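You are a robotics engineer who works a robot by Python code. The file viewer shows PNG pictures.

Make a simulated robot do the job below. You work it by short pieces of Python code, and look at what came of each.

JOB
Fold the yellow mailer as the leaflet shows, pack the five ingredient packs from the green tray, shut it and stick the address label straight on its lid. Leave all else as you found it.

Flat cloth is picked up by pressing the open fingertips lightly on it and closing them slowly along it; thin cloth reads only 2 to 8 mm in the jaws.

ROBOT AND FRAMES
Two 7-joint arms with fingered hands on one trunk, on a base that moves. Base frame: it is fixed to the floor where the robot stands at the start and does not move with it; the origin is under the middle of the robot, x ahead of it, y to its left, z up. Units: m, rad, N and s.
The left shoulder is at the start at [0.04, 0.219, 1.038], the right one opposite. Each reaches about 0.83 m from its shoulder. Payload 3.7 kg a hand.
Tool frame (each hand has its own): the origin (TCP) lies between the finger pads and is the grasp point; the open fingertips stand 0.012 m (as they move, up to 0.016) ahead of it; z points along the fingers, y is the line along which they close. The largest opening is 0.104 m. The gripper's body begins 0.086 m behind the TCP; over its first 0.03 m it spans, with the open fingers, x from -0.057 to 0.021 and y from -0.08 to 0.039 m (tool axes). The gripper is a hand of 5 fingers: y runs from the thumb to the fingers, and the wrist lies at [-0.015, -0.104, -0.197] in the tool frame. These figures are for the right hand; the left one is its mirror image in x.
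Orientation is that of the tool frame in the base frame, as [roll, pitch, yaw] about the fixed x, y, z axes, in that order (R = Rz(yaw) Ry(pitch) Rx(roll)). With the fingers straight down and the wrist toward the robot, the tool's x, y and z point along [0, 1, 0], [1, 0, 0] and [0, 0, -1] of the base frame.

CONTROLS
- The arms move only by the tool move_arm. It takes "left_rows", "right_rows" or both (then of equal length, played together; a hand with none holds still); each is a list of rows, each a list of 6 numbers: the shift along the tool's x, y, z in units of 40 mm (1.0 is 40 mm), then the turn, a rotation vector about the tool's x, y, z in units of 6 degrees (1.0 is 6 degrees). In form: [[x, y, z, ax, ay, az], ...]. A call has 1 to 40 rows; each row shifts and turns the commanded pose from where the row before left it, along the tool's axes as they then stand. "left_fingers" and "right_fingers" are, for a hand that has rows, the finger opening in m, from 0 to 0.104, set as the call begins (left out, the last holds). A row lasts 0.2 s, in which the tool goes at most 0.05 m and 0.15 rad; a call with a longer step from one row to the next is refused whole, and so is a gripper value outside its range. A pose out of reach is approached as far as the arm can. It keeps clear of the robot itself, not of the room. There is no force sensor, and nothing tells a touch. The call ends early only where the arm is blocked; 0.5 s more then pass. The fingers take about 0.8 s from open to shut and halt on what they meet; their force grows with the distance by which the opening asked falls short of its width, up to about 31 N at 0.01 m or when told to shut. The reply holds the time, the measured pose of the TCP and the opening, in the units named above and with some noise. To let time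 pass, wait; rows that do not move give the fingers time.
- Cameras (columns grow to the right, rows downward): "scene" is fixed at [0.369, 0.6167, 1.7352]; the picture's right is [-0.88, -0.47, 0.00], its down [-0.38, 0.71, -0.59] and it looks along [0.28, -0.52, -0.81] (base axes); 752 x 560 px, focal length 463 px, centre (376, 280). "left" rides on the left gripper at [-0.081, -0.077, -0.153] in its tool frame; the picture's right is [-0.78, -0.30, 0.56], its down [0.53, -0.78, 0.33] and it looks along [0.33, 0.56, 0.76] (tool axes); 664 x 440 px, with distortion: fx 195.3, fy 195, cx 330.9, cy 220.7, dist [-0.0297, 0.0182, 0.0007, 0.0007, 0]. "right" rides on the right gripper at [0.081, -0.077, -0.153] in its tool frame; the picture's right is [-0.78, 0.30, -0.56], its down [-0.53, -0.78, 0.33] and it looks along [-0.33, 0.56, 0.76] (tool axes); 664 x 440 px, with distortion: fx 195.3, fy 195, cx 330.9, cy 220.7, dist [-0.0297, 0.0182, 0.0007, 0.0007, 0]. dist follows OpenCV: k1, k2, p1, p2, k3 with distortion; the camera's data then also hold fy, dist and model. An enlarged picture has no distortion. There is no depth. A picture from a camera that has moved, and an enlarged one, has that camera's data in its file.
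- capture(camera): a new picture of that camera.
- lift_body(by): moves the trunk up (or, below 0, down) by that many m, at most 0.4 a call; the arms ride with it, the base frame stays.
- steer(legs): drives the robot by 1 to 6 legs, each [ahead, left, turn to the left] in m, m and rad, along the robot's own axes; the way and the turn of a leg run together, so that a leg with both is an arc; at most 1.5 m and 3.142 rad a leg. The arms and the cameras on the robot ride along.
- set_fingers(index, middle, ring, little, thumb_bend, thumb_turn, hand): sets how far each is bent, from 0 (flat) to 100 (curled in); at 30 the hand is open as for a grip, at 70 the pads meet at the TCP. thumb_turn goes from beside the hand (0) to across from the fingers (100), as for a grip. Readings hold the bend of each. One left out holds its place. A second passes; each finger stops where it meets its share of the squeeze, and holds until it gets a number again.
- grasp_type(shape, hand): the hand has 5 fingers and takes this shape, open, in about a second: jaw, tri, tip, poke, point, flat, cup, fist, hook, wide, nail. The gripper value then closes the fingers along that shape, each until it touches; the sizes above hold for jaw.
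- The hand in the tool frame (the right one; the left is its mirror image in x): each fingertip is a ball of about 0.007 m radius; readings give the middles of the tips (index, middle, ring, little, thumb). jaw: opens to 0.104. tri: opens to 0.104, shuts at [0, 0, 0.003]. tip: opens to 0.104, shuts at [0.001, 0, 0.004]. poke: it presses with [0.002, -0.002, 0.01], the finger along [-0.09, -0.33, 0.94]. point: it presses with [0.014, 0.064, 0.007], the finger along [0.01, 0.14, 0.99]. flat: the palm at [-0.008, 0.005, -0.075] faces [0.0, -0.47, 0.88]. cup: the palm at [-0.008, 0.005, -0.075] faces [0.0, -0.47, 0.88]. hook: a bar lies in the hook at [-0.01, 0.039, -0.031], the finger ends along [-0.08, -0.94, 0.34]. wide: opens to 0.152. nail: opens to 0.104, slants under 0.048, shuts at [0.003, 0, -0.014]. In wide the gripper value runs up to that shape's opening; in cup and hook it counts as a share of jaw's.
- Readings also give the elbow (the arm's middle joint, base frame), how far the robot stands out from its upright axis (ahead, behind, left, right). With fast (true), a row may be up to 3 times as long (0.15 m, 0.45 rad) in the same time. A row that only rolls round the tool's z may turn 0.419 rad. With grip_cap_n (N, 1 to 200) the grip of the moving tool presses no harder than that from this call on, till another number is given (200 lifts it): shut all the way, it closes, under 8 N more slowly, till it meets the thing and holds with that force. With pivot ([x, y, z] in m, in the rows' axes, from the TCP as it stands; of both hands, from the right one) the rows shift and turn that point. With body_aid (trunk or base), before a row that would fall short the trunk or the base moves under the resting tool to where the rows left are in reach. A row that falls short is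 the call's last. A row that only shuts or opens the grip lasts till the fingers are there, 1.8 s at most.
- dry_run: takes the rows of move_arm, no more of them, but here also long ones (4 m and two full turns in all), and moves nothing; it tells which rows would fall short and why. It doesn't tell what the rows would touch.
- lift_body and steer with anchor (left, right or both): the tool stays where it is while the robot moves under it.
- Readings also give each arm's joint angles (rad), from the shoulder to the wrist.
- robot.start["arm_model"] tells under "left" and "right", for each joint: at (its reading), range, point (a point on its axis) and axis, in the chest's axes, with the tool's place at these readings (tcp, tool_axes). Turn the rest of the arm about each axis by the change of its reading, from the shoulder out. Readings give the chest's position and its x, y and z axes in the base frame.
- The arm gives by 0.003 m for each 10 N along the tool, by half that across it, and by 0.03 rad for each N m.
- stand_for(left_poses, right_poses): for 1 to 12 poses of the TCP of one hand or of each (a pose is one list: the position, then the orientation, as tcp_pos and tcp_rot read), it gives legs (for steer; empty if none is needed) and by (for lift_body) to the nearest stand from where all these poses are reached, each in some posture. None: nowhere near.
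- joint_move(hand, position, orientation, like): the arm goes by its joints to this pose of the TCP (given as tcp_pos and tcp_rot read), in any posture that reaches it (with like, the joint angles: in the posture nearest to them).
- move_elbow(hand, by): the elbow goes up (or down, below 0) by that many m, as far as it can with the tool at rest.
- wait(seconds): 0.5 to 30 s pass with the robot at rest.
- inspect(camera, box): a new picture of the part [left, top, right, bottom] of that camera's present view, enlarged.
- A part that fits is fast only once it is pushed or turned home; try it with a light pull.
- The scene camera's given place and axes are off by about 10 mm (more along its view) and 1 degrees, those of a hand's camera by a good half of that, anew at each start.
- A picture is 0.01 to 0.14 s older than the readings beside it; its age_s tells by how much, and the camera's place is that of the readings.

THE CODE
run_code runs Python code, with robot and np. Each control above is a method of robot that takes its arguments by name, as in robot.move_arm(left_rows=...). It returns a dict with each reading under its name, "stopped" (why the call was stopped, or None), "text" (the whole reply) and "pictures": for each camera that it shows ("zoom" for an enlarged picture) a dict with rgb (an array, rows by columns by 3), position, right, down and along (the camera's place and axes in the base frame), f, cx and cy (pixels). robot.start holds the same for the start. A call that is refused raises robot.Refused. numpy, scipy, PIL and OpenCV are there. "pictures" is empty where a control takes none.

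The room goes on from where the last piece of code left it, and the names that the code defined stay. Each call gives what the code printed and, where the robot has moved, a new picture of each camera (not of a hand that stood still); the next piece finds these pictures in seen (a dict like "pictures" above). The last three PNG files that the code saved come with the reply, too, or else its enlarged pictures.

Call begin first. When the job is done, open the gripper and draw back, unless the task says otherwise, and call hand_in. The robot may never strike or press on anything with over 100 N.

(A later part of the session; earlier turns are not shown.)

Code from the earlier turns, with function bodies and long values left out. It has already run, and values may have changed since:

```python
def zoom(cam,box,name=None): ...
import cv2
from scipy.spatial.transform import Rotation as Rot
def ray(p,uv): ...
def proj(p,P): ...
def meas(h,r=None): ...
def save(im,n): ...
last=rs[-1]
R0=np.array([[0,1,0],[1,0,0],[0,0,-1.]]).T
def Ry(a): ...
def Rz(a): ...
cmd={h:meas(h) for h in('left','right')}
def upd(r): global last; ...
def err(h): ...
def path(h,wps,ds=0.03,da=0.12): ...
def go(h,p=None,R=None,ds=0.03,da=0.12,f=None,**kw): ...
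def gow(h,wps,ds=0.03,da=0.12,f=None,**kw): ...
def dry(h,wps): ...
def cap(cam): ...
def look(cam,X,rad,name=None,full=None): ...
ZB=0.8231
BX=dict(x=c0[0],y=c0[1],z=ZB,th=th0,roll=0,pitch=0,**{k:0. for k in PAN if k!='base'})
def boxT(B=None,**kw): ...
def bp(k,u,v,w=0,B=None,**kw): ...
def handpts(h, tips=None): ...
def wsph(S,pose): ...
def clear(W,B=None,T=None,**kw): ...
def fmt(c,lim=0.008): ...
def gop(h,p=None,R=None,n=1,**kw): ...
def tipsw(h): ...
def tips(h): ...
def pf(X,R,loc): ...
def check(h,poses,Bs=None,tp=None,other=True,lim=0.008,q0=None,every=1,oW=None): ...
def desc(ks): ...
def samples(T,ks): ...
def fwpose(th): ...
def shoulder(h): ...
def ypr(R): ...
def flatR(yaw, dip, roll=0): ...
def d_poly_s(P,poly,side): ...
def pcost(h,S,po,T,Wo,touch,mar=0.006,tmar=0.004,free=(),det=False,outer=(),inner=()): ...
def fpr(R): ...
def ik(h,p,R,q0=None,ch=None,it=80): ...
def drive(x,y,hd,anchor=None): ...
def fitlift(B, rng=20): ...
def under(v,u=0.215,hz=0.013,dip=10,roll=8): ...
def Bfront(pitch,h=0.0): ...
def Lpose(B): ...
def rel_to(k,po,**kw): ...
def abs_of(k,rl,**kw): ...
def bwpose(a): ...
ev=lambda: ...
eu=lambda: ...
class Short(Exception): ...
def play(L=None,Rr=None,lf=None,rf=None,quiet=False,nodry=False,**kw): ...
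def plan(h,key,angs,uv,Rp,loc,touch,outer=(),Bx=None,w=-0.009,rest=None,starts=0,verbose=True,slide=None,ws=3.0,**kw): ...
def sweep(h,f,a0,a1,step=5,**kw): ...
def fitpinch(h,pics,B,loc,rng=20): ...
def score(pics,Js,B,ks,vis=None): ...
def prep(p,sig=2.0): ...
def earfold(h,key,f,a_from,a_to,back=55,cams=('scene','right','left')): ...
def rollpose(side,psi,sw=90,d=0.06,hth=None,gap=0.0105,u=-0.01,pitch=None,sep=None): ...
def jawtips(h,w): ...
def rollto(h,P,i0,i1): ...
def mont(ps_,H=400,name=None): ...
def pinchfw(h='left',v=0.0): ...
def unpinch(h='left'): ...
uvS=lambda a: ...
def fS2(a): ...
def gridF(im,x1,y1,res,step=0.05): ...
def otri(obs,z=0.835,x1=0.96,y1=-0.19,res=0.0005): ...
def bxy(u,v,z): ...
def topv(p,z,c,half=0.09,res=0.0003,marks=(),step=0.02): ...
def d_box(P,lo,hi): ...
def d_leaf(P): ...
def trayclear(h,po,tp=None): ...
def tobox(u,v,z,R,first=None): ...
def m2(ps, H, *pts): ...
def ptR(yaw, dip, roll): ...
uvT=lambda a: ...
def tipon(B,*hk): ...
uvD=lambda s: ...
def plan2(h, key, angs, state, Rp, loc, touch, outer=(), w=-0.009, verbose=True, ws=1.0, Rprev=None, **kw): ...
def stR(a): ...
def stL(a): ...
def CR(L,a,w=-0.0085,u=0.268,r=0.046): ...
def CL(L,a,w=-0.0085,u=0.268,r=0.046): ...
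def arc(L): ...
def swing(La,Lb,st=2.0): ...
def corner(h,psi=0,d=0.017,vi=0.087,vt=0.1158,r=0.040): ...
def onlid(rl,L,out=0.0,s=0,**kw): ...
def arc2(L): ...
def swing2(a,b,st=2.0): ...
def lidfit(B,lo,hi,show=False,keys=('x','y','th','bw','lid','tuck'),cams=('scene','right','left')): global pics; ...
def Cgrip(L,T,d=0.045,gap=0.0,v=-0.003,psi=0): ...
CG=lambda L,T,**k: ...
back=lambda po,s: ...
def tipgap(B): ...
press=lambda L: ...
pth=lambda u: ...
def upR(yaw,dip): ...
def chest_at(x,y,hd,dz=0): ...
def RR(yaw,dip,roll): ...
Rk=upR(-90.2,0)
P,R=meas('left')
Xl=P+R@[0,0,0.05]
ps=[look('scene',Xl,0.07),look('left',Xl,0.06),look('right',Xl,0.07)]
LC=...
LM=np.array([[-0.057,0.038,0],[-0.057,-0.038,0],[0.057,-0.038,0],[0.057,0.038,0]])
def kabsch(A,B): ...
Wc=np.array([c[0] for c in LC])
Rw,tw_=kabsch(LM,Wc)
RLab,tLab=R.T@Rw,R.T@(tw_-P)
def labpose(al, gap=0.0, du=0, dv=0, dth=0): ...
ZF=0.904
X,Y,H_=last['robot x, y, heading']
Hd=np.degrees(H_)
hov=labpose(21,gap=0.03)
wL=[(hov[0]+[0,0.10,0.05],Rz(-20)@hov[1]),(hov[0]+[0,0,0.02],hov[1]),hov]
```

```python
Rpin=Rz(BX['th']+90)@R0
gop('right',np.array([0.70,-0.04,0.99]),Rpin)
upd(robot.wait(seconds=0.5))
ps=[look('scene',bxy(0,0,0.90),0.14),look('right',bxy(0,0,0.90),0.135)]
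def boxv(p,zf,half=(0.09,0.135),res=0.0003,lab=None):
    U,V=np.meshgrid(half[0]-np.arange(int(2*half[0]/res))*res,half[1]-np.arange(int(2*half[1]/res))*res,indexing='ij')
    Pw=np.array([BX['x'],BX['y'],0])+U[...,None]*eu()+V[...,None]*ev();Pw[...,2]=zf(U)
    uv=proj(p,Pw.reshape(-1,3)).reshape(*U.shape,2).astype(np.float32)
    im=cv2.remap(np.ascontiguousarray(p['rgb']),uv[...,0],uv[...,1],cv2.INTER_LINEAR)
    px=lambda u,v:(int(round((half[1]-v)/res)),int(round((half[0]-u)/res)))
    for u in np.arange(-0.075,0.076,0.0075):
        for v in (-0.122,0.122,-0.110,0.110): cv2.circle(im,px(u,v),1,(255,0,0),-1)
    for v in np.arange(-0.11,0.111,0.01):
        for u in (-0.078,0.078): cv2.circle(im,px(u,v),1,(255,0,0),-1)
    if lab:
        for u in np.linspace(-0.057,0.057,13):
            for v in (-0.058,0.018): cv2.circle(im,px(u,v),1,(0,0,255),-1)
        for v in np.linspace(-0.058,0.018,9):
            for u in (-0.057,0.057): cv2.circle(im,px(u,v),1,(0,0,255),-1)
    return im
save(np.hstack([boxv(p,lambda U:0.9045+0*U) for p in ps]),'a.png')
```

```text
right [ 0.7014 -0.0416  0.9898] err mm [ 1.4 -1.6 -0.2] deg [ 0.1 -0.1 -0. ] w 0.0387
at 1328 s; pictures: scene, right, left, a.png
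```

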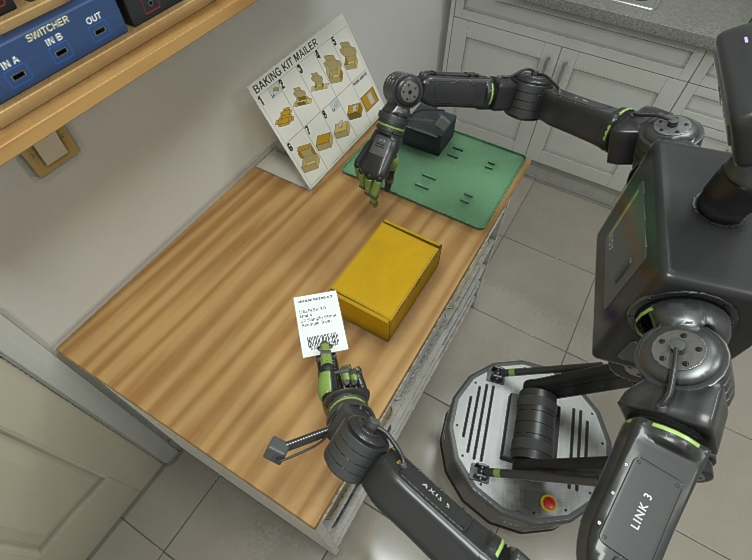

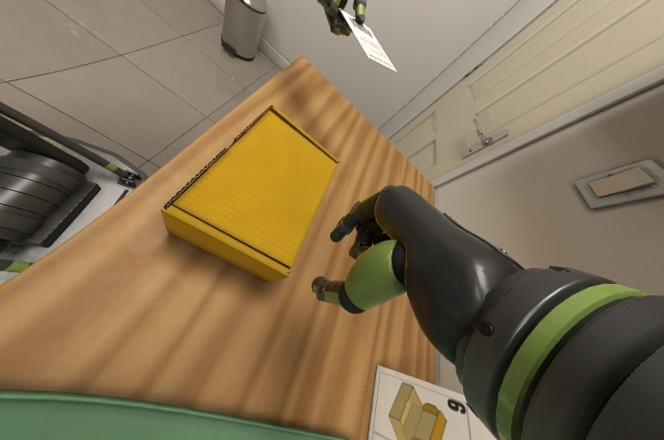

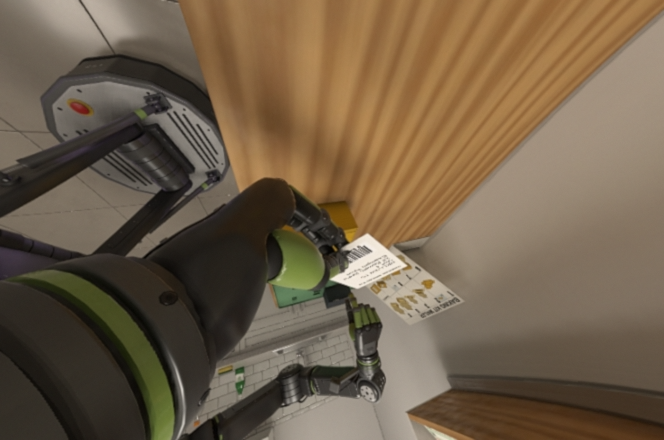

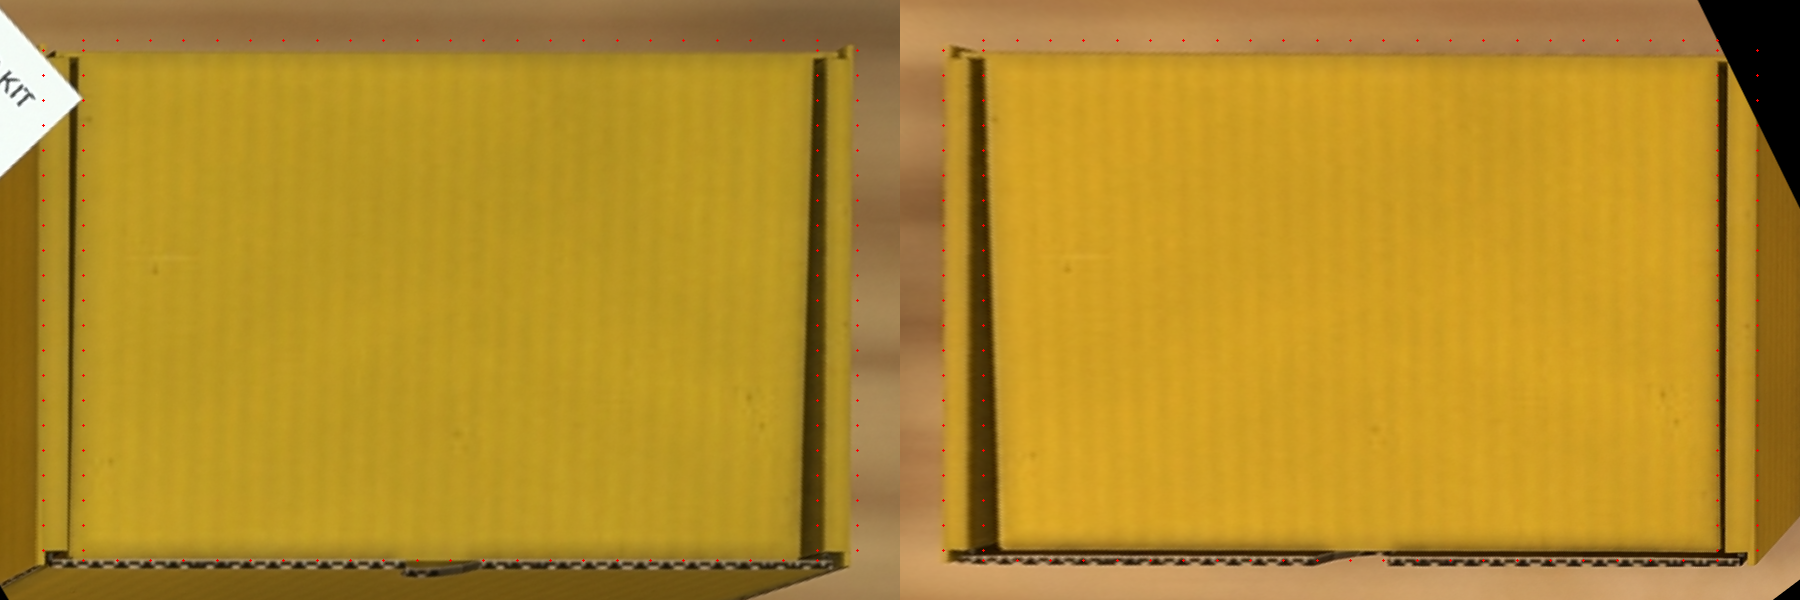

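```python
c=bxy(-0.0023,0.0008,0);BX.update(x=c[0],y=c[1],th=-2.3,z=ZB-0.002);ZF=0.903
gop('right',np.array([0.70,-0.07,0.99]),Rz(BX['th']+90)@R0)
hov=labpose(21,gap=0.03)
wL=[(hov[0]+[0,0.10,0.05],Rz(-20)@hov[1]),(hov[0]+[0,0,0.02],hov[1]),hov]
gow('left',wL,ds=0.02)
gop('left',*labpose(21,gap=0.012),ds=0.01)
upd(robot.wait(seconds=0.5))
Xl=bxy(0.005,-0.02,0.935)
ps=[look('scene',Xl,0.075),look('left',Xl,0.06),look('right',Xl,0.075)]
P,R=meas('left');pred=(LM@RLab.T+tLab)@R.T+P
ims=[]
for p in ps:
    im=np.ascontiguousarray(p['rgb']).copy()
    for q in proj(p,pred): cv2.circle(im,(int(round(q[0])),int(round(q[1]))),4,(255,0,0),1,cv2.LINE_AA)
    ims.append({**p,'rgb':im})
mont(ims,440)
print(((pred-bxy(0,0,0))@Rz(BX['th'])).round(4))
```

```text
right [ 0.7004 -0.0707  0.989 ] err mm [ 0.4 -0.7 -1. ] deg [-0.5 -0.3  0.3] w 0.0387
left [0.5786 0.0531 0.9736] err mm [-2.1  0.7  3.1] deg [-0.2  0.2 -0.2] w 0.0
left [0.5812 0.0516 0.9521] err mm [ 0.5 -0.8 -0.4] deg [ 0.2 -0.1  0.4] w 0.0
[[-0.0488  0.0175  0.9561]
 [-0.0483 -0.0585  0.9557]
 [ 0.0583 -0.0576  0.9152]
 [ 0.0578  0.0184  0.9155]]
at 1336 s; pictures: scene, right, left, v132.png
```

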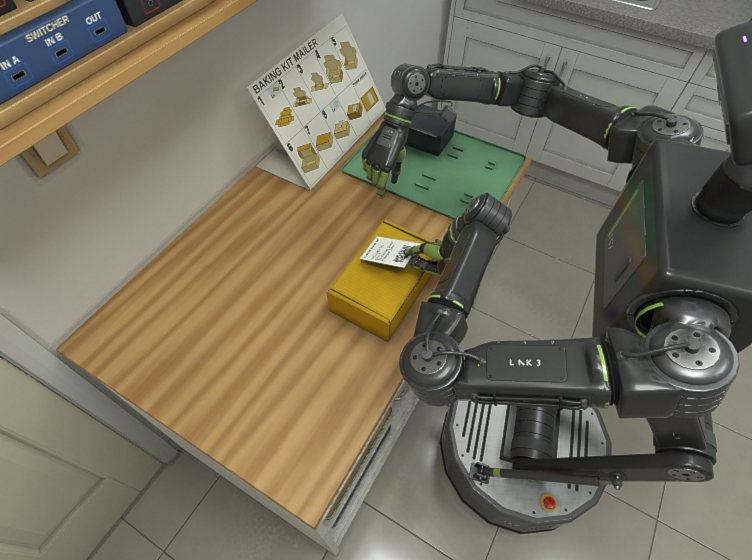

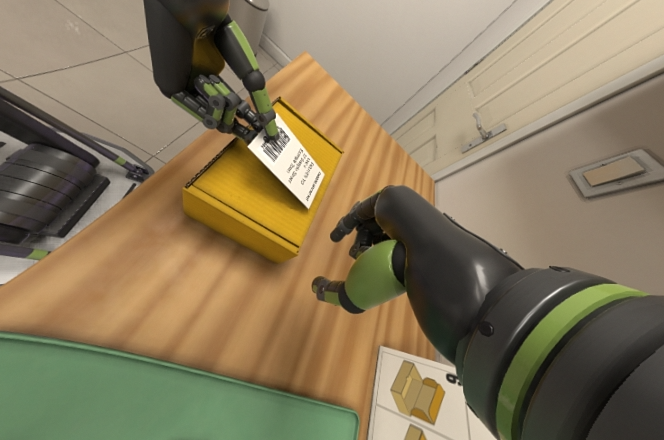

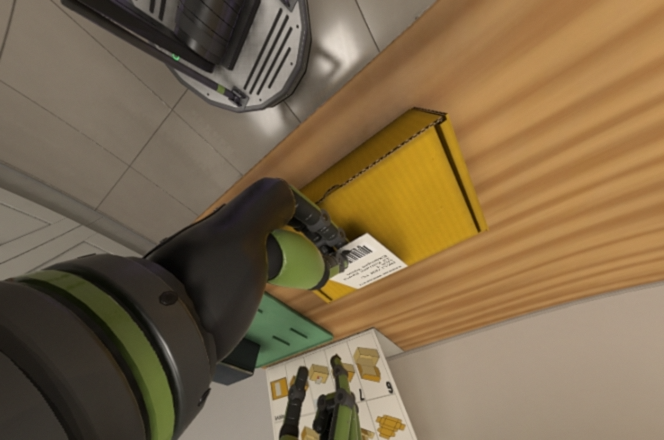

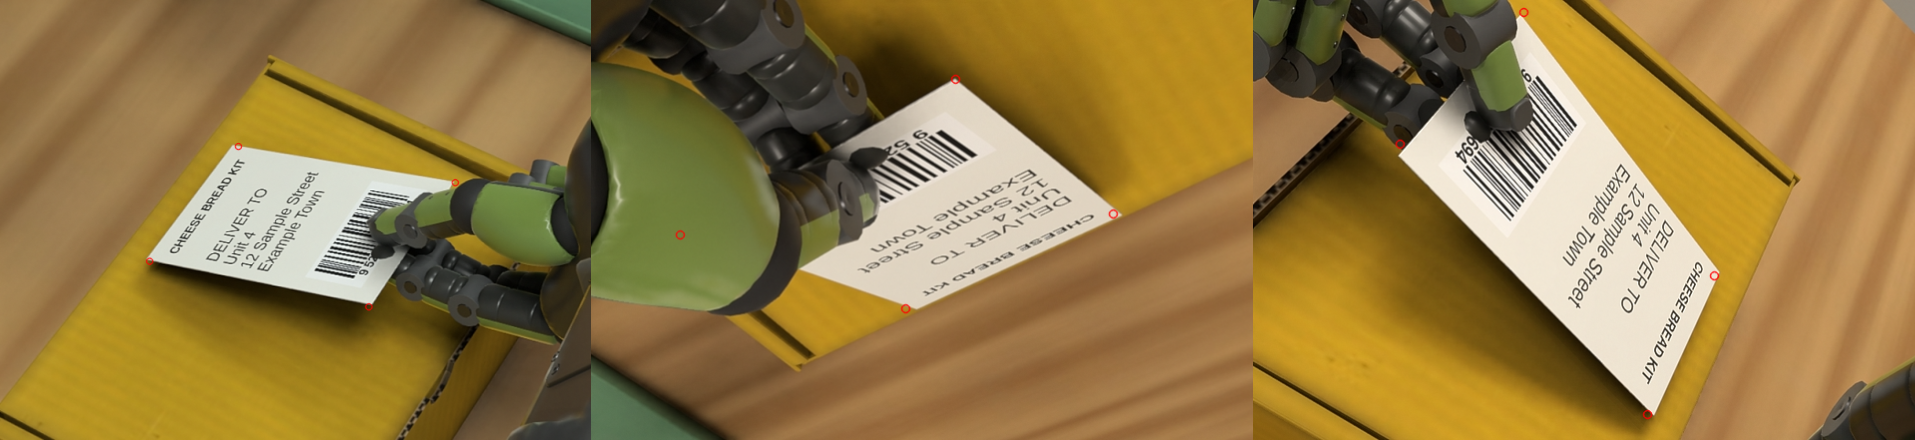

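```python
LC=[m2(ps,440,(369,305),(955,80),None),m2(ps,440,(456,183),None,(1399,154)),m2(ps,440,(240,146),(917,309),(1653,413)),m2(ps,440,(150,259),(1121,215),(1719,273))]
Wc=np.array([c[0] for c in LC]);print([c[1] for c in LC]);print(((Wc-bxy(0,0,0))@Rz(BX['th'])).round(4))
from scipy.optimize import least_squares
def labfit(ps,H,obs,Rw,tw):
    offs=np.cumsum([0]+[int(round(p['rgb'].shape[1]*H/p['rgb'].shape[0])) for p in ps])
    def f(x):
        W=LM@(Rot.from_rotvec(x[:3]).as_matrix()@Rw).T+tw+x[3:];r=[]
        for ci,k,q in obs:
            p=ps[ci];s=H/p['rgb'].shape[0];o,d=ray(p,((q[0]-offs[ci])/s,q[1]/s));e=W[k]-o;r+=list(e-d*(e@d))
        return np.array(r)
    r=least_squares(f,np.zeros(6));print('res mm',np.abs(r.fun).max().round(4)*1000)
    return Rot.from_rotvec(r.x[:3]).as_matrix()@Rw,tw+r.x[3:]
obs=[(0,0,(369,305)),(0,1,(456,183)),(0,2,(240,146)),(0,3,(150,259)),(1,0,(955,80)),(1,2,(917,309)),(1,3,(1121,215)),(2,1,(1399,154)),(2,2,(1653,413)),(2,3,(1719,273))]
Rw,tw_=labfit(ps,440,obs,*kabsch(LM,Wc))
print(Rot.from_matrix(Rz(-BX['th'])@Rw).as_euler('ZYX',degrees=True).round(2),(((LM@Rw.T+tw_)-bxy(0,0,0))@Rz(BX['th'])).round(4))
for ci in range(3):
    if ci!=1:
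        R1,t1=labfit(ps,440,[o for o in obs if o[0] in(ci,1)],Rw,tw_);print(ci,Rot.from_matrix(Rz(-BX['th'])@R1).as_euler('ZYX',degrees=True).round(2))
```

```text
[0.1, 0.5, 2.2, 1.1]
[[-0.049   0.0175  0.9567]
 [-0.0476 -0.06    0.9535]
 [ 0.0586 -0.0558  0.9163]
 [ 0.0578  0.0195  0.9175]]
res mm 2.0
[ 1.52 19.84  1.69] [[-0.0492  0.0168  0.9562]
 [-0.0479 -0.0591  0.9541]
 [ 0.0593 -0.0563  0.9154]
 [ 0.058   0.0197  0.9175]]
res mm 1.8
0 [ 1.16 20.5   1.29]
res mm 0.6
2 [ 1.85 19.68  1.78]
at 1336 s; pictures: none, as the robot has not moved
```

```python
RLab,tLab=R.T@Rw,R.T@(tw_-P)
gop('left',*labpose(21,gap=0.003,du=0.001),ds=0.005)
upd(robot.wait(seconds=0.5))
def labshow():
    global ps,P,R
    Xl=bxy(0.005,-0.02,0.925)
    ps=[look('scene',Xl,0.075),look('left',Xl,0.06),look('right',Xl,0.075)]
    P,R=meas('left');pred=(LM@RLab.T+tLab)@R.T+P;ims=[];off=0
    for p in ps:
        im=np.ascontiguousarray(p['rgb']).copy();s=440/im.shape[0]
        for q in proj(p,pred): cv2.circle(im,(int(round(q[0])),int(round(q[1]))),5,(255,0,0),1,cv2.LINE_AA)
        print((proj(p,pred)*s+[off,0]).round(0).tolist());off+=int(round(im.shape[1]*s))
        ims.append({**p,'rgb':im})
    mont(ims,440);print(((pred-bxy(0,0,0))@Rz(BX['th'])).round(4))
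labshow()
```

```text
left [0.5805 0.0526 0.9446] err mm [-1.2 -0.4  0.4] deg [-0.1 -0.2 -0. ] w 0.0
[[368.0, 305.0], [455.0, 181.0], [241.0, 143.0], [152.0, 257.0]]
[[946.0, 84.0], [674.0, 234.0], [905.0, 312.0], [1114.0, 219.0]]
[[1524.0, 9.0], [1398.0, 141.0], [1647.0, 410.0], [1716.0, 271.0]]
[[-0.0493  0.0177  0.9472]
 [-0.0493 -0.0583  0.9473]
 [ 0.0572 -0.0584  0.9067]
 [ 0.0573  0.0176  0.9066]]
at 1338 s; pictures: scene, left, v133.png
```

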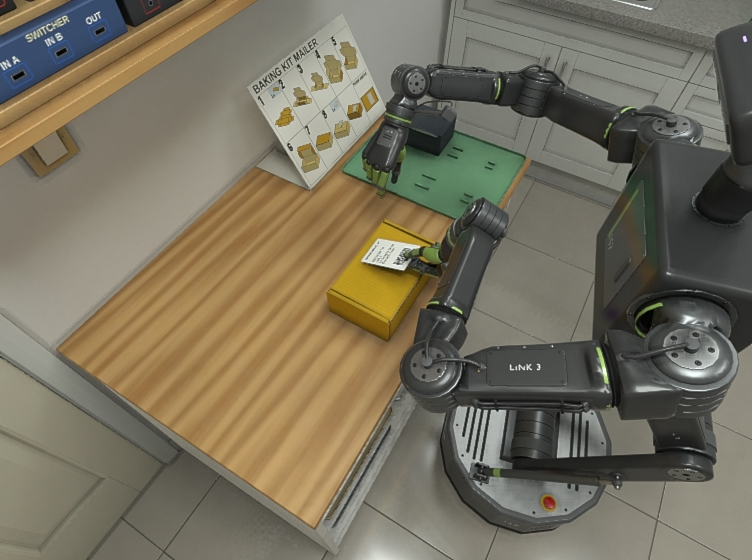

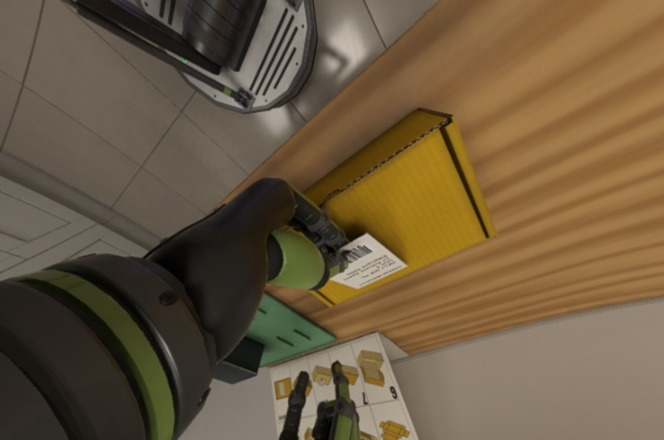

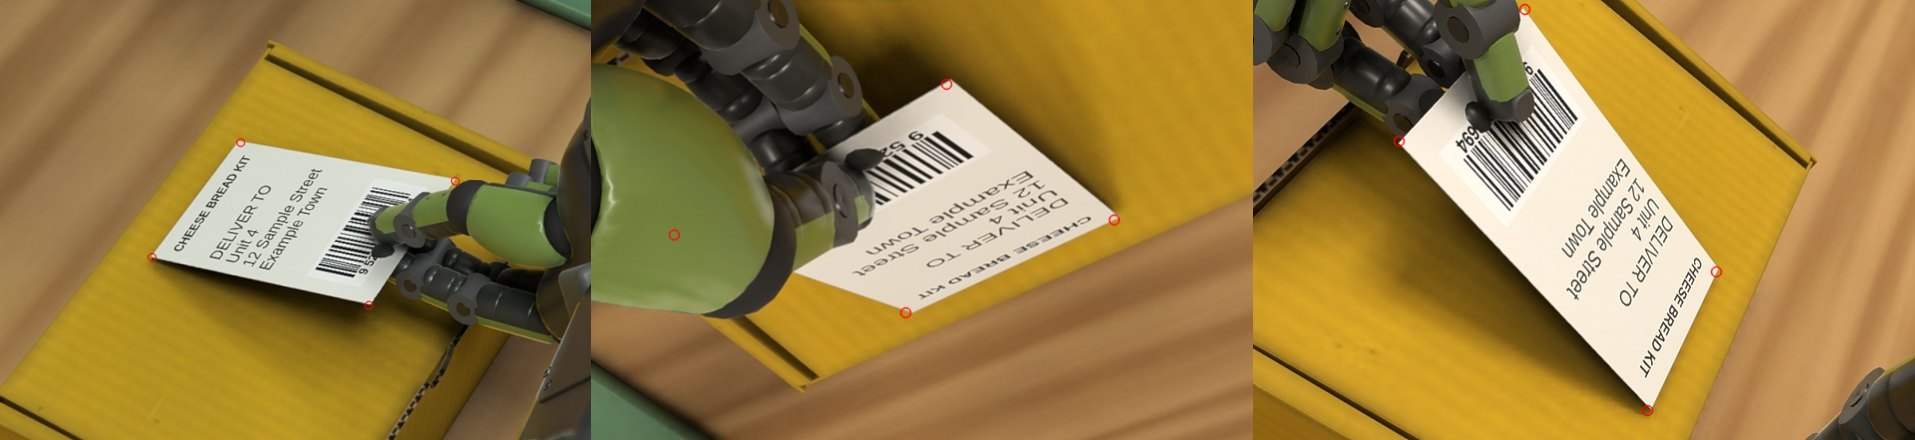

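```python
Rpin=Rz(BX['th']+90)@R0
tp=tips('right');mid=(tp[0]+tp[4])/2;print(tp[[0,4]])
pin=lambda dz:pf(bxy(0.0525,-0.020,0.9127+dz),Rpin,mid)
wR=[pin(0.05),pin(0.012)]
check('right',path('right',wR)+[pin(0)],every=2,lim=0.012)
gow('right',wR,ds=0.02);gop('right',*pin(0.009))
go('left',cmd['left'][0]+[0,0,-0.0037],ds=0.002)
ps=[look('scene',Xl,0.075),look('left',bxy(0.05,-0.02,0.91),0.05),look('right',bxy(0.05,-0.02,0.91),0.05)];mont(ps,440)
print((tipsw('right')[[0,4]]-bxy(0,0,0))@Rz(BX['th']))
```

```text
[[-0.0003  0.027   0.0039]
 [ 0.0003 -0.0276  0.0019]]
0 {} [ 0.695 -0.046  0.985] ik 0.0 m 0.71  
2 {} [0.686 0.002 0.975] ik 0.0 m 0.77  
4 {} [0.676 0.05  0.966] ik 0.0 m 0.81  
6 {} [0.676 0.05  0.928] ik 0.0 m 0.87  
7 {} [0.676 0.05  0.916] ik 0.0 m 0.88 lid:1.4(0) 
right [0.6759 0.0466 0.9266] err mm [-0.3 -3.7 -1. ] deg [-0.2 -0.   0.1] w 0.0387
right [0.677  0.0514 0.9253] err mm [0.8 1.1 0.7] deg [-0.2 -0.   0.1] w 0.0387
left [0.5812 0.0541 0.9424] err mm [-0.5  1.1  1.9] deg [-0.1 -0.2 -0. ] w 0.0
[[ 0.0535  0.0084  0.9214]
 [ 0.053  -0.0462  0.9236]]
at 1343 s; pictures: scene, right, v134.png
```

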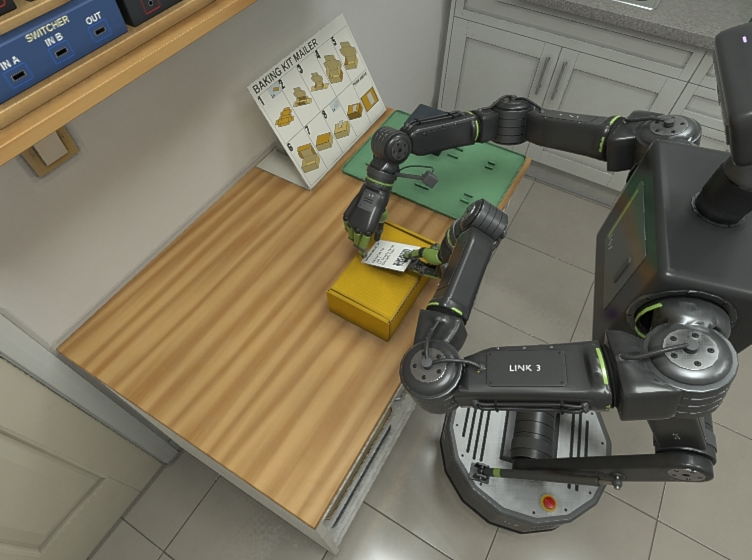

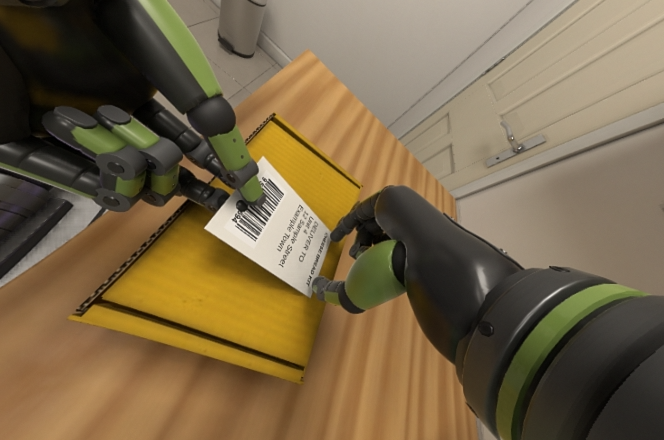

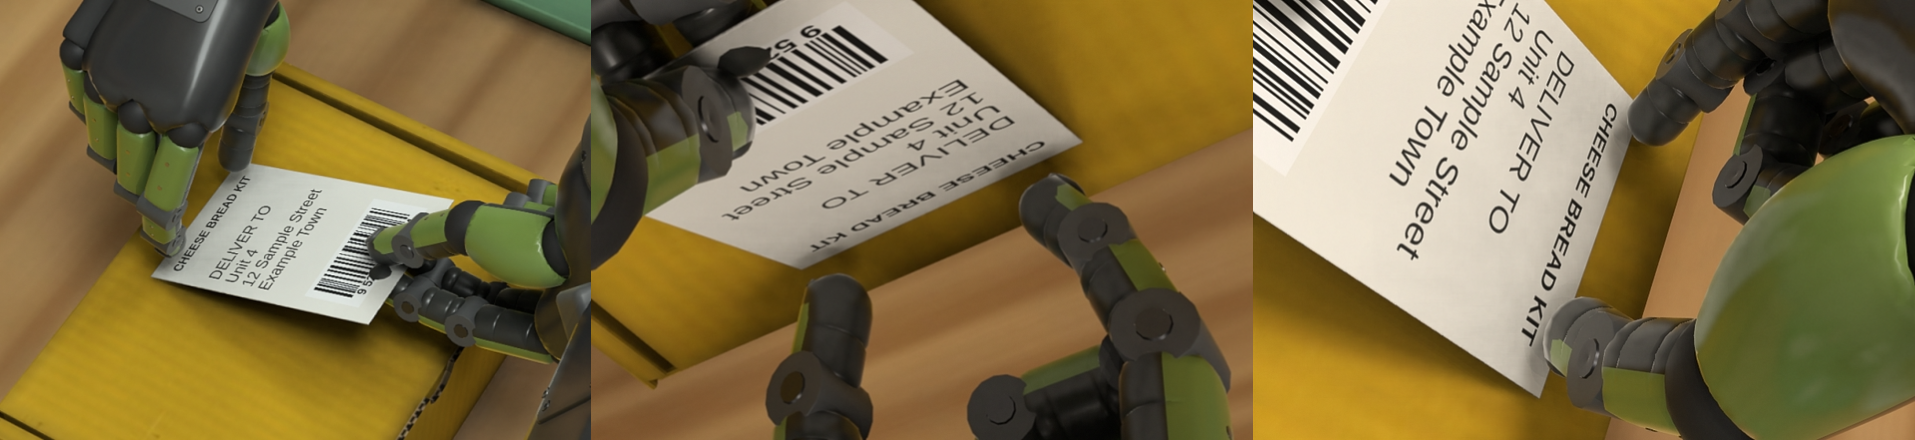

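```python
print(BX, ZF)
print(cmd)
print(meas('left'), meas('right'))
```

```text
{'x': np.float64(0.6245541075089057), 'y': np.float64(0.07204282862770246), 'z': 0.8211, 'th': -2.3, 'roll': 0, 'pitch': 0, 'fw': 90, 'bw': 90.5, 'efl': 91.32977343881674, 'efr': 91.67598716725104, 'ebl': 88.36003164544893, 'ebr': 89.90870997031243, 'lid': 91.5, 'dl': 89.5, 'dr': 89.5, 'tuck': 90, 'sl': 88.66779358812623, 'sr': 91.13081221545713, 'tl': 90, 'tr': 90, 'il': 89.83953669784032, 'ir': 90} 0.903
{'left': (array([0.5817, 0.053 , 0.9405]), array([[-0.0169, -0.4453,  0.8952],
       [-0.9991, -0.0267, -0.0322],
       [ 0.0382, -0.895 , -0.4445]])), 'right': (array([0.6762, 0.0503, 0.9246]), array([[-0.9992,  0.0401,  0.    ],
       [ 0.0401,  0.9992, -0.    ],
       [-0.    , -0.    , -1.    ]]))}
(array([0.5812, 0.0541, 0.9424]), array([[-0.0172, -0.4429,  0.8964],
       [-0.9991, -0.0282, -0.0331],
       [ 0.04  , -0.8961, -0.442 ]])) (array([0.677 , 0.0513, 0.9254]), array([[-0.9993,  0.0386,  0.0009],
       [ 0.0386,  0.9992, -0.0036],
       [-0.001 , -0.0036, -1.    ]]))
at 1343 s; pictures: none, as the robot has not moved
```

```python
labshow()
print(((tipsw('right')-bxy(0,0,0))@Rz(BX['th'])).round(4))
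print(((tipsw('left')-bxy(0,0,0))@Rz(BX['th'])).round(4))
p=cap('scene');save(p['rgb'],'sc.png')
```

```text
[[366.0, 310.0], [453.0, 186.0], [238.0, 147.0], [149.0, 262.0]]
[[953.0, 76.0], [680.0, 227.0], [908.0, 304.0], [1117.0, 211.0]]
[[1521.0, 17.0], [1366.0, 205.0], [1643.0, 391.0], [1701.0, 224.0]]
[[-0.0489  0.0191  0.945 ]
 [-0.049  -0.0569  0.9451]
 [ 0.0576 -0.057   0.9045]
 [ 0.0576  0.019   0.9044]]
[[ 0.0535  0.0084  0.9214]
 [ 0.0623 -0.0218  0.9727]
 [ 0.0782 -0.0261  0.9811]
 [ 0.0901 -0.0268  0.987 ]
 [ 0.053  -0.0462  0.9236]]
[[-0.0407 -0.0096  0.9359]
 [-0.0408 -0.0298  0.9368]
 [-0.0995 -0.0442  0.9763]
 [-0.1023 -0.0555  0.9807]
 [-0.0375 -0.0199  0.9466]]
at 1343 s; pictures: v135.png, sc.png
```

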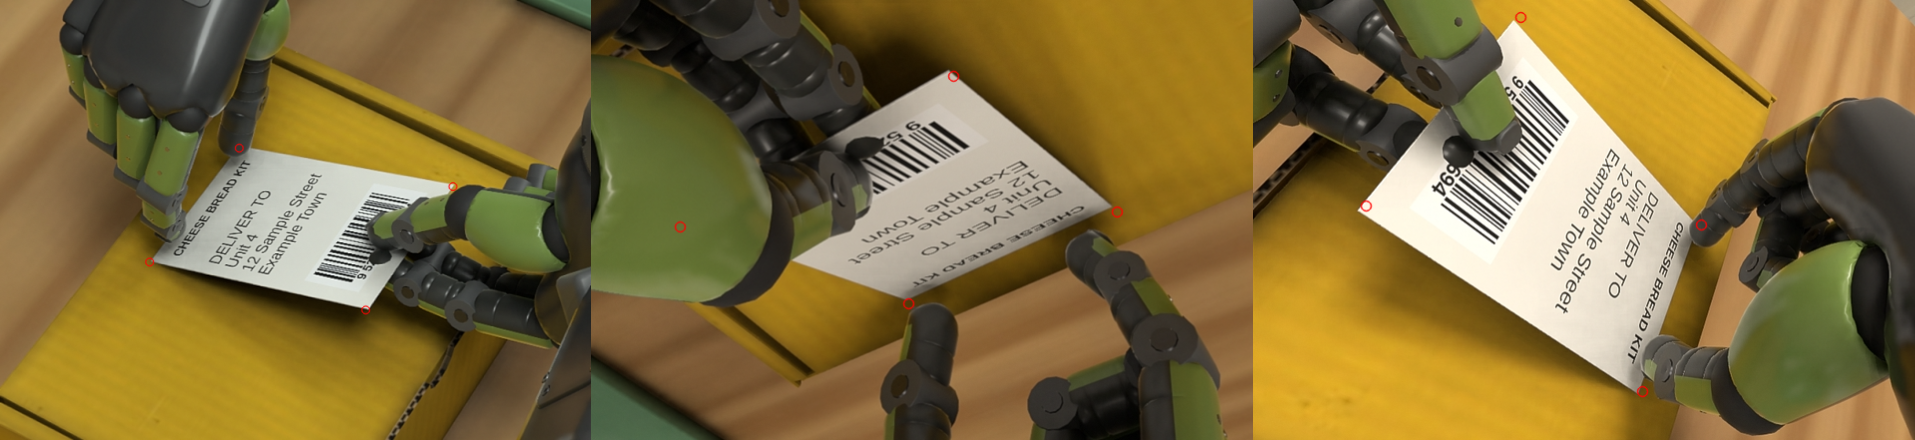

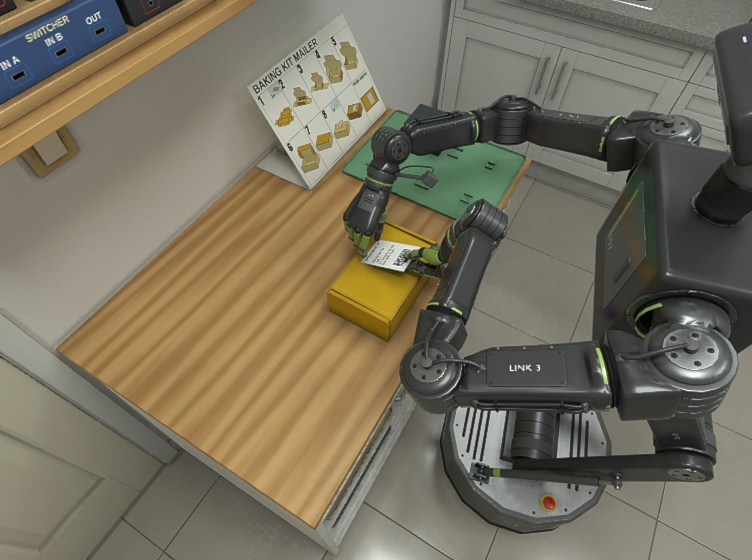

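```python
z=zoom('scene',[295,70,395,145],'leaf.png')
```

```text
at 1343 s; pictures: leaf.png
```

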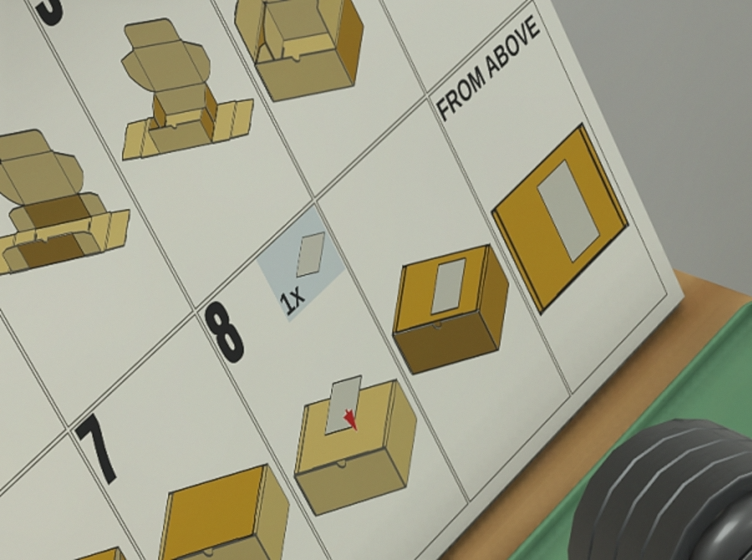

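```python
p0=cmd['right'][0].copy()
go('right',p0+np.array([0,0,-0.006])-0.0012*eu(),None,ds=0.003)
print(((tipsw('right')-bxy(0,0,0))@Rz(BX['th'])).round(4)[[0,4]])
go('right',p0+np.array([0,0,-0.0115])-0.0012*eu(),None,ds=0.002)
print(((tipsw('right')-bxy(0,0,0))@Rz(BX['th'])).round(4)[[0,4]],err('right'))
labshow()
```

```text
right [0.6738 0.0516 0.9206] err mm [-1.2  1.3  2. ] deg [-0.2 -0.   0.1] w 0.0387
[[ 0.0503  0.0085  0.9166]
 [ 0.0498 -0.0461  0.9188]]
right [0.6745 0.0522 0.9193] err mm [-0.5  1.9  6.2] deg [ 0.1 -0.3  0.1] w 0.0392
[[ 0.051   0.0092  0.9155]
 [ 0.0521 -0.0456  0.9165]] (array([-0.0005,  0.0019,  0.0062]), array([ 0.1351, -0.3493,  0.1465]))
[[366.0, 310.0], [453.0, 186.0], [239.0, 148.0], [150.0, 262.0]]
[[953.0, 76.0], [680.0, 226.0], [908.0, 304.0], [1117.0, 211.0]]
[[1521.0, 18.0], [1367.0, 205.0], [1642.0, 392.0], [1698.0, 225.0]]
[[-0.0491  0.0191  0.9449]
 [-0.0492 -0.0569  0.945 ]
 [ 0.0574 -0.057   0.9044]
 [ 0.0574  0.019   0.9043]]
at 1345 s; pictures: scene, right, v136.png
```

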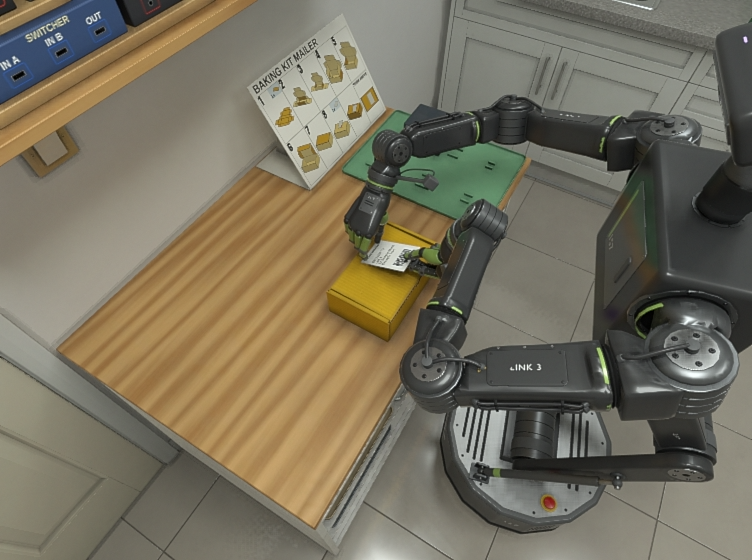

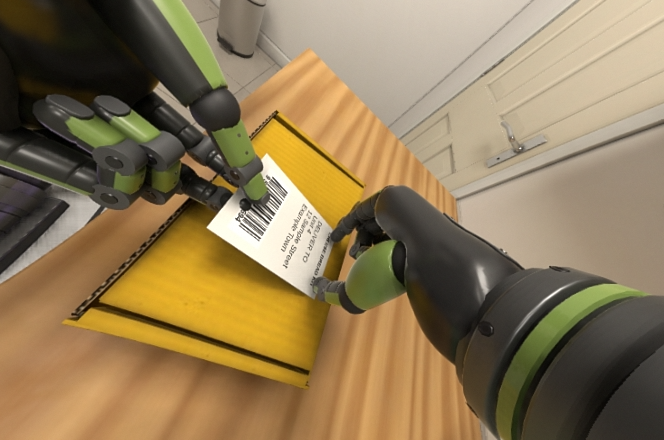

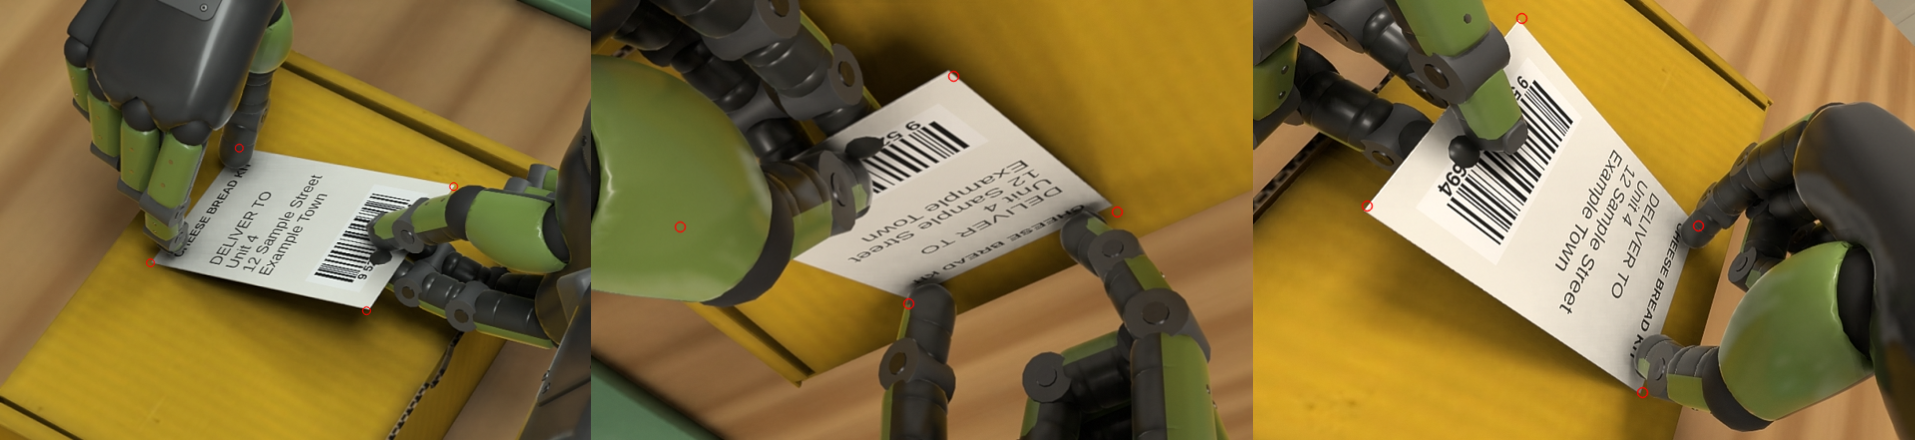

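```python
pl=cmd['left'][0].copy()
go('left',pl,None,f=0.012)
print(((tipsw('left')-bxy(0,0,0))@Rz(BX['th'])).round(4)[[0,1,4]])
go('left',pl-0.006*eu()+[0,0,-0.001],None,ds=0.002)
print(((tipsw('left')-bxy(0,0,0))@Rz(BX['th'])).round(4)[[0,1,4]],err('right'))
labshow()
```

```text
left [0.5811 0.0541 0.9424] err mm [-0.6  1.1  1.9] deg [-0.1 -0.2 -0. ] w 0.0124
[[-0.0457 -0.0114  0.9276]
 [-0.0457 -0.0279  0.9274]
 [-0.0334 -0.0189  0.9534]]
left [0.575  0.0542 0.9394] err mm [-0.7  1.  -0.1] deg [-0.1 -0.2 -0. ] w 0.0114
[[-0.0511 -0.0112  0.9253]
 [-0.0511 -0.0295  0.925 ]
 [-0.0395 -0.0191  0.9504]] (array([-0.0008,  0.0019,  0.0057]), array([-0.1025, -0.2827,  0.0886]))
[[379.0, 320.0], [465.0, 196.0], [250.0, 157.0], [162.0, 272.0]]
[[941.0, 53.0], [668.0, 203.0], [895.0, 282.0], [1103.0, 190.0]]
[[1501.0, 10.0], [1339.0, 195.0], [1624.0, 386.0], [1683.0, 220.0]]
[[-0.0551  0.019   0.942 ]
 [-0.0552 -0.057   0.9421]
 [ 0.0514 -0.0571  0.9015]
 [ 0.0514  0.0189  0.9014]]
at 1347 s; pictures: scene, left, v137.png
```

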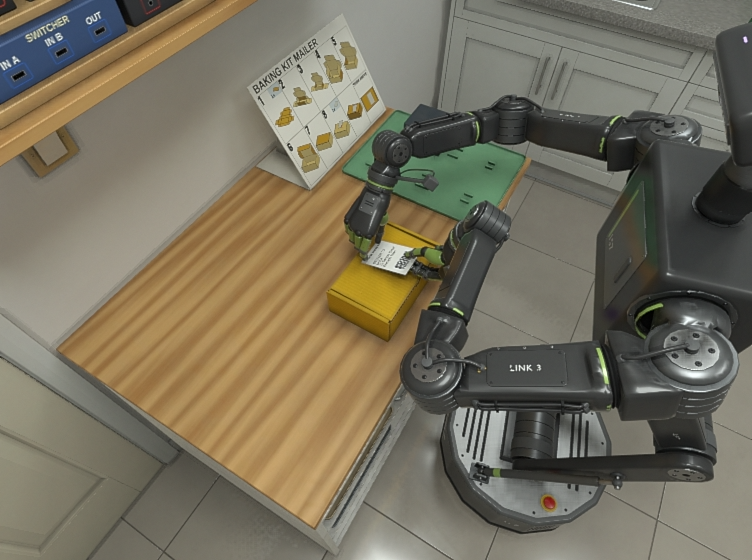

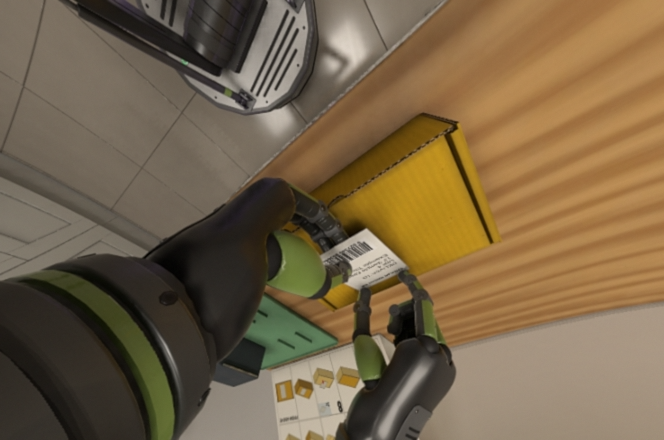

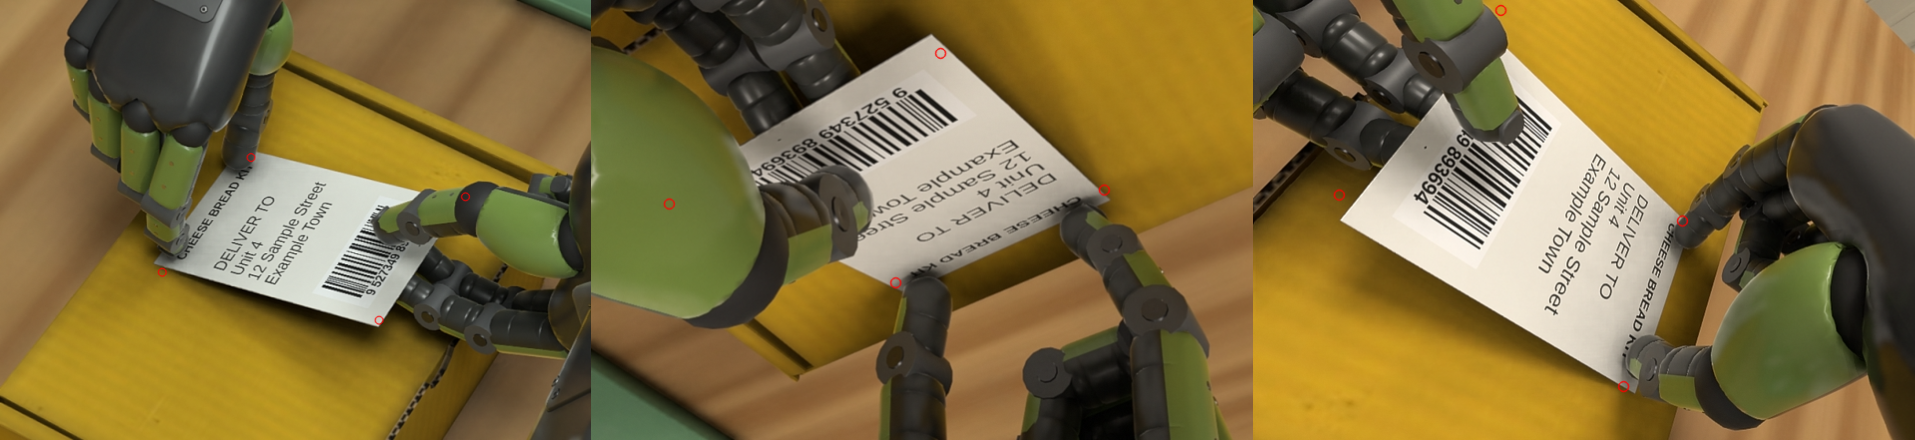

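```python
go('left',pl-0.030*eu()+[0,0,-0.001],None,ds=0.002)
print(((tipsw('left')-bxy(0,0,0))@Rz(BX['th'])).round(4)[[0,1,4]],err('right'))
print(((tipsw('right')-bxy(0,0,0))@Rz(BX['th'])).round(4)[[0,4]])
Xl=bxy(0,-0.02,0.903)
ps=[look('scene',Xl,0.09),look('left',Xl,0.09),look('right',Xl,0.09)];mont(ps,420)
```

```text
left [0.5509 0.0535 0.9422] err mm [-0.8 -0.7  2.7] deg [-0.1 -0.2 -0. ] w 0.0123
[[-0.0752 -0.0129  0.9281]
 [-0.0749 -0.0314  0.9287]
 [-0.0635 -0.0207  0.9532]] (array([0.0006, 0.0008, 0.0026]), array([ 0.0844, -0.1753,  0.0889]))
[[ 0.0519  0.0065  0.9118]
 [ 0.0522 -0.0467  0.9137]]
at 1350 s; pictures: scene, left, v138.png
```

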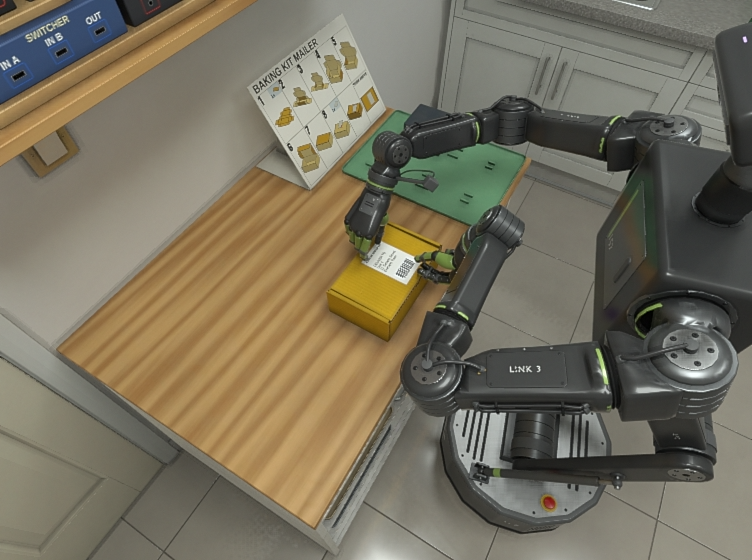

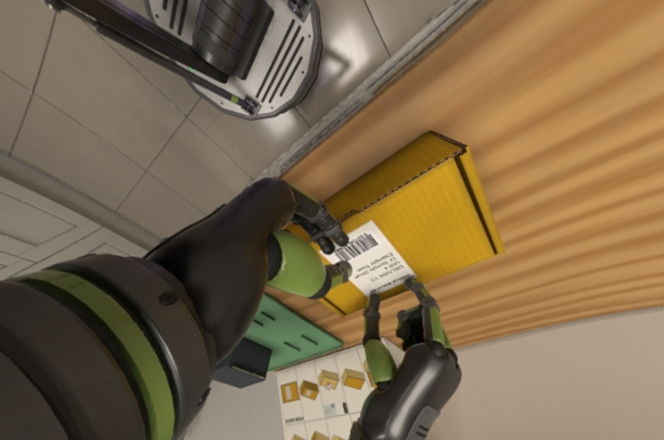

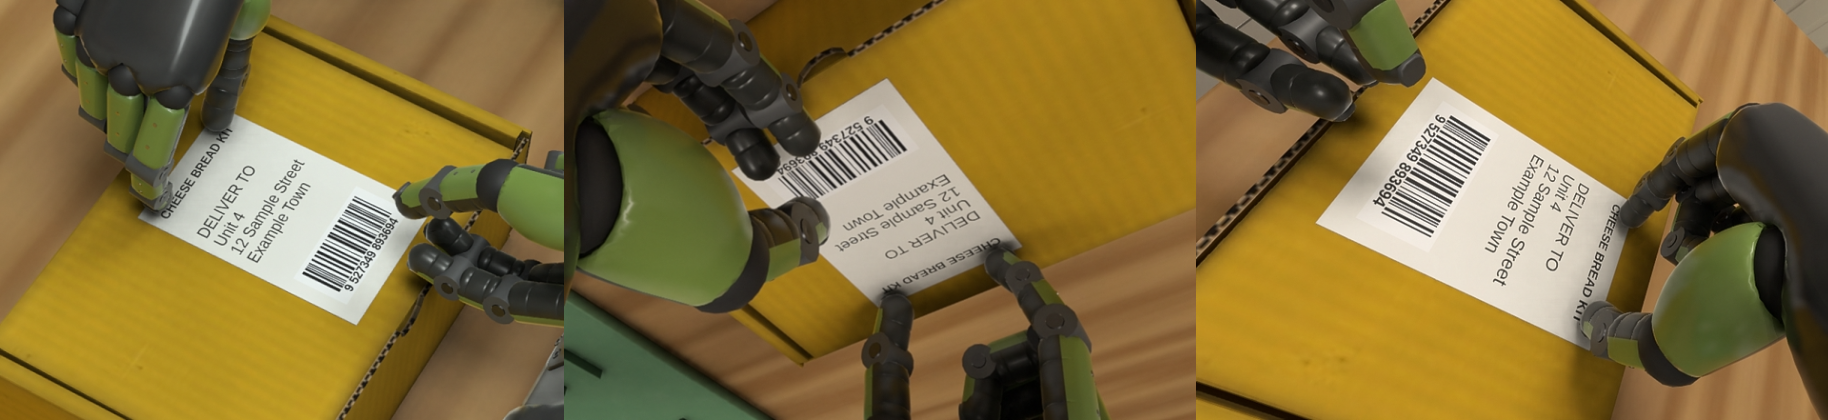

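```python
go('left',pl-0.05*eu()+[0,0.03,0.05],None,ds=0.015)
zf=lambda U:0.9013+U*0.03
Xl=bxy(0,0,0.903)
ps=[look('scene',Xl,0.14),look('left',Xl,0.12),look('right',Xl,0.12)]
for i,p in enumerate(ps): save(boxv(p,zf,lab=True),'o%d.png'%i)
```

```text
left [0.5318 0.083  0.9907] err mm [ 0.1 -2.   0.2] deg [-0.1 -0.2 -0. ] w 0.0123
at 1352 s; pictures: scene, left, o0.png, o1.png, o2.png
```

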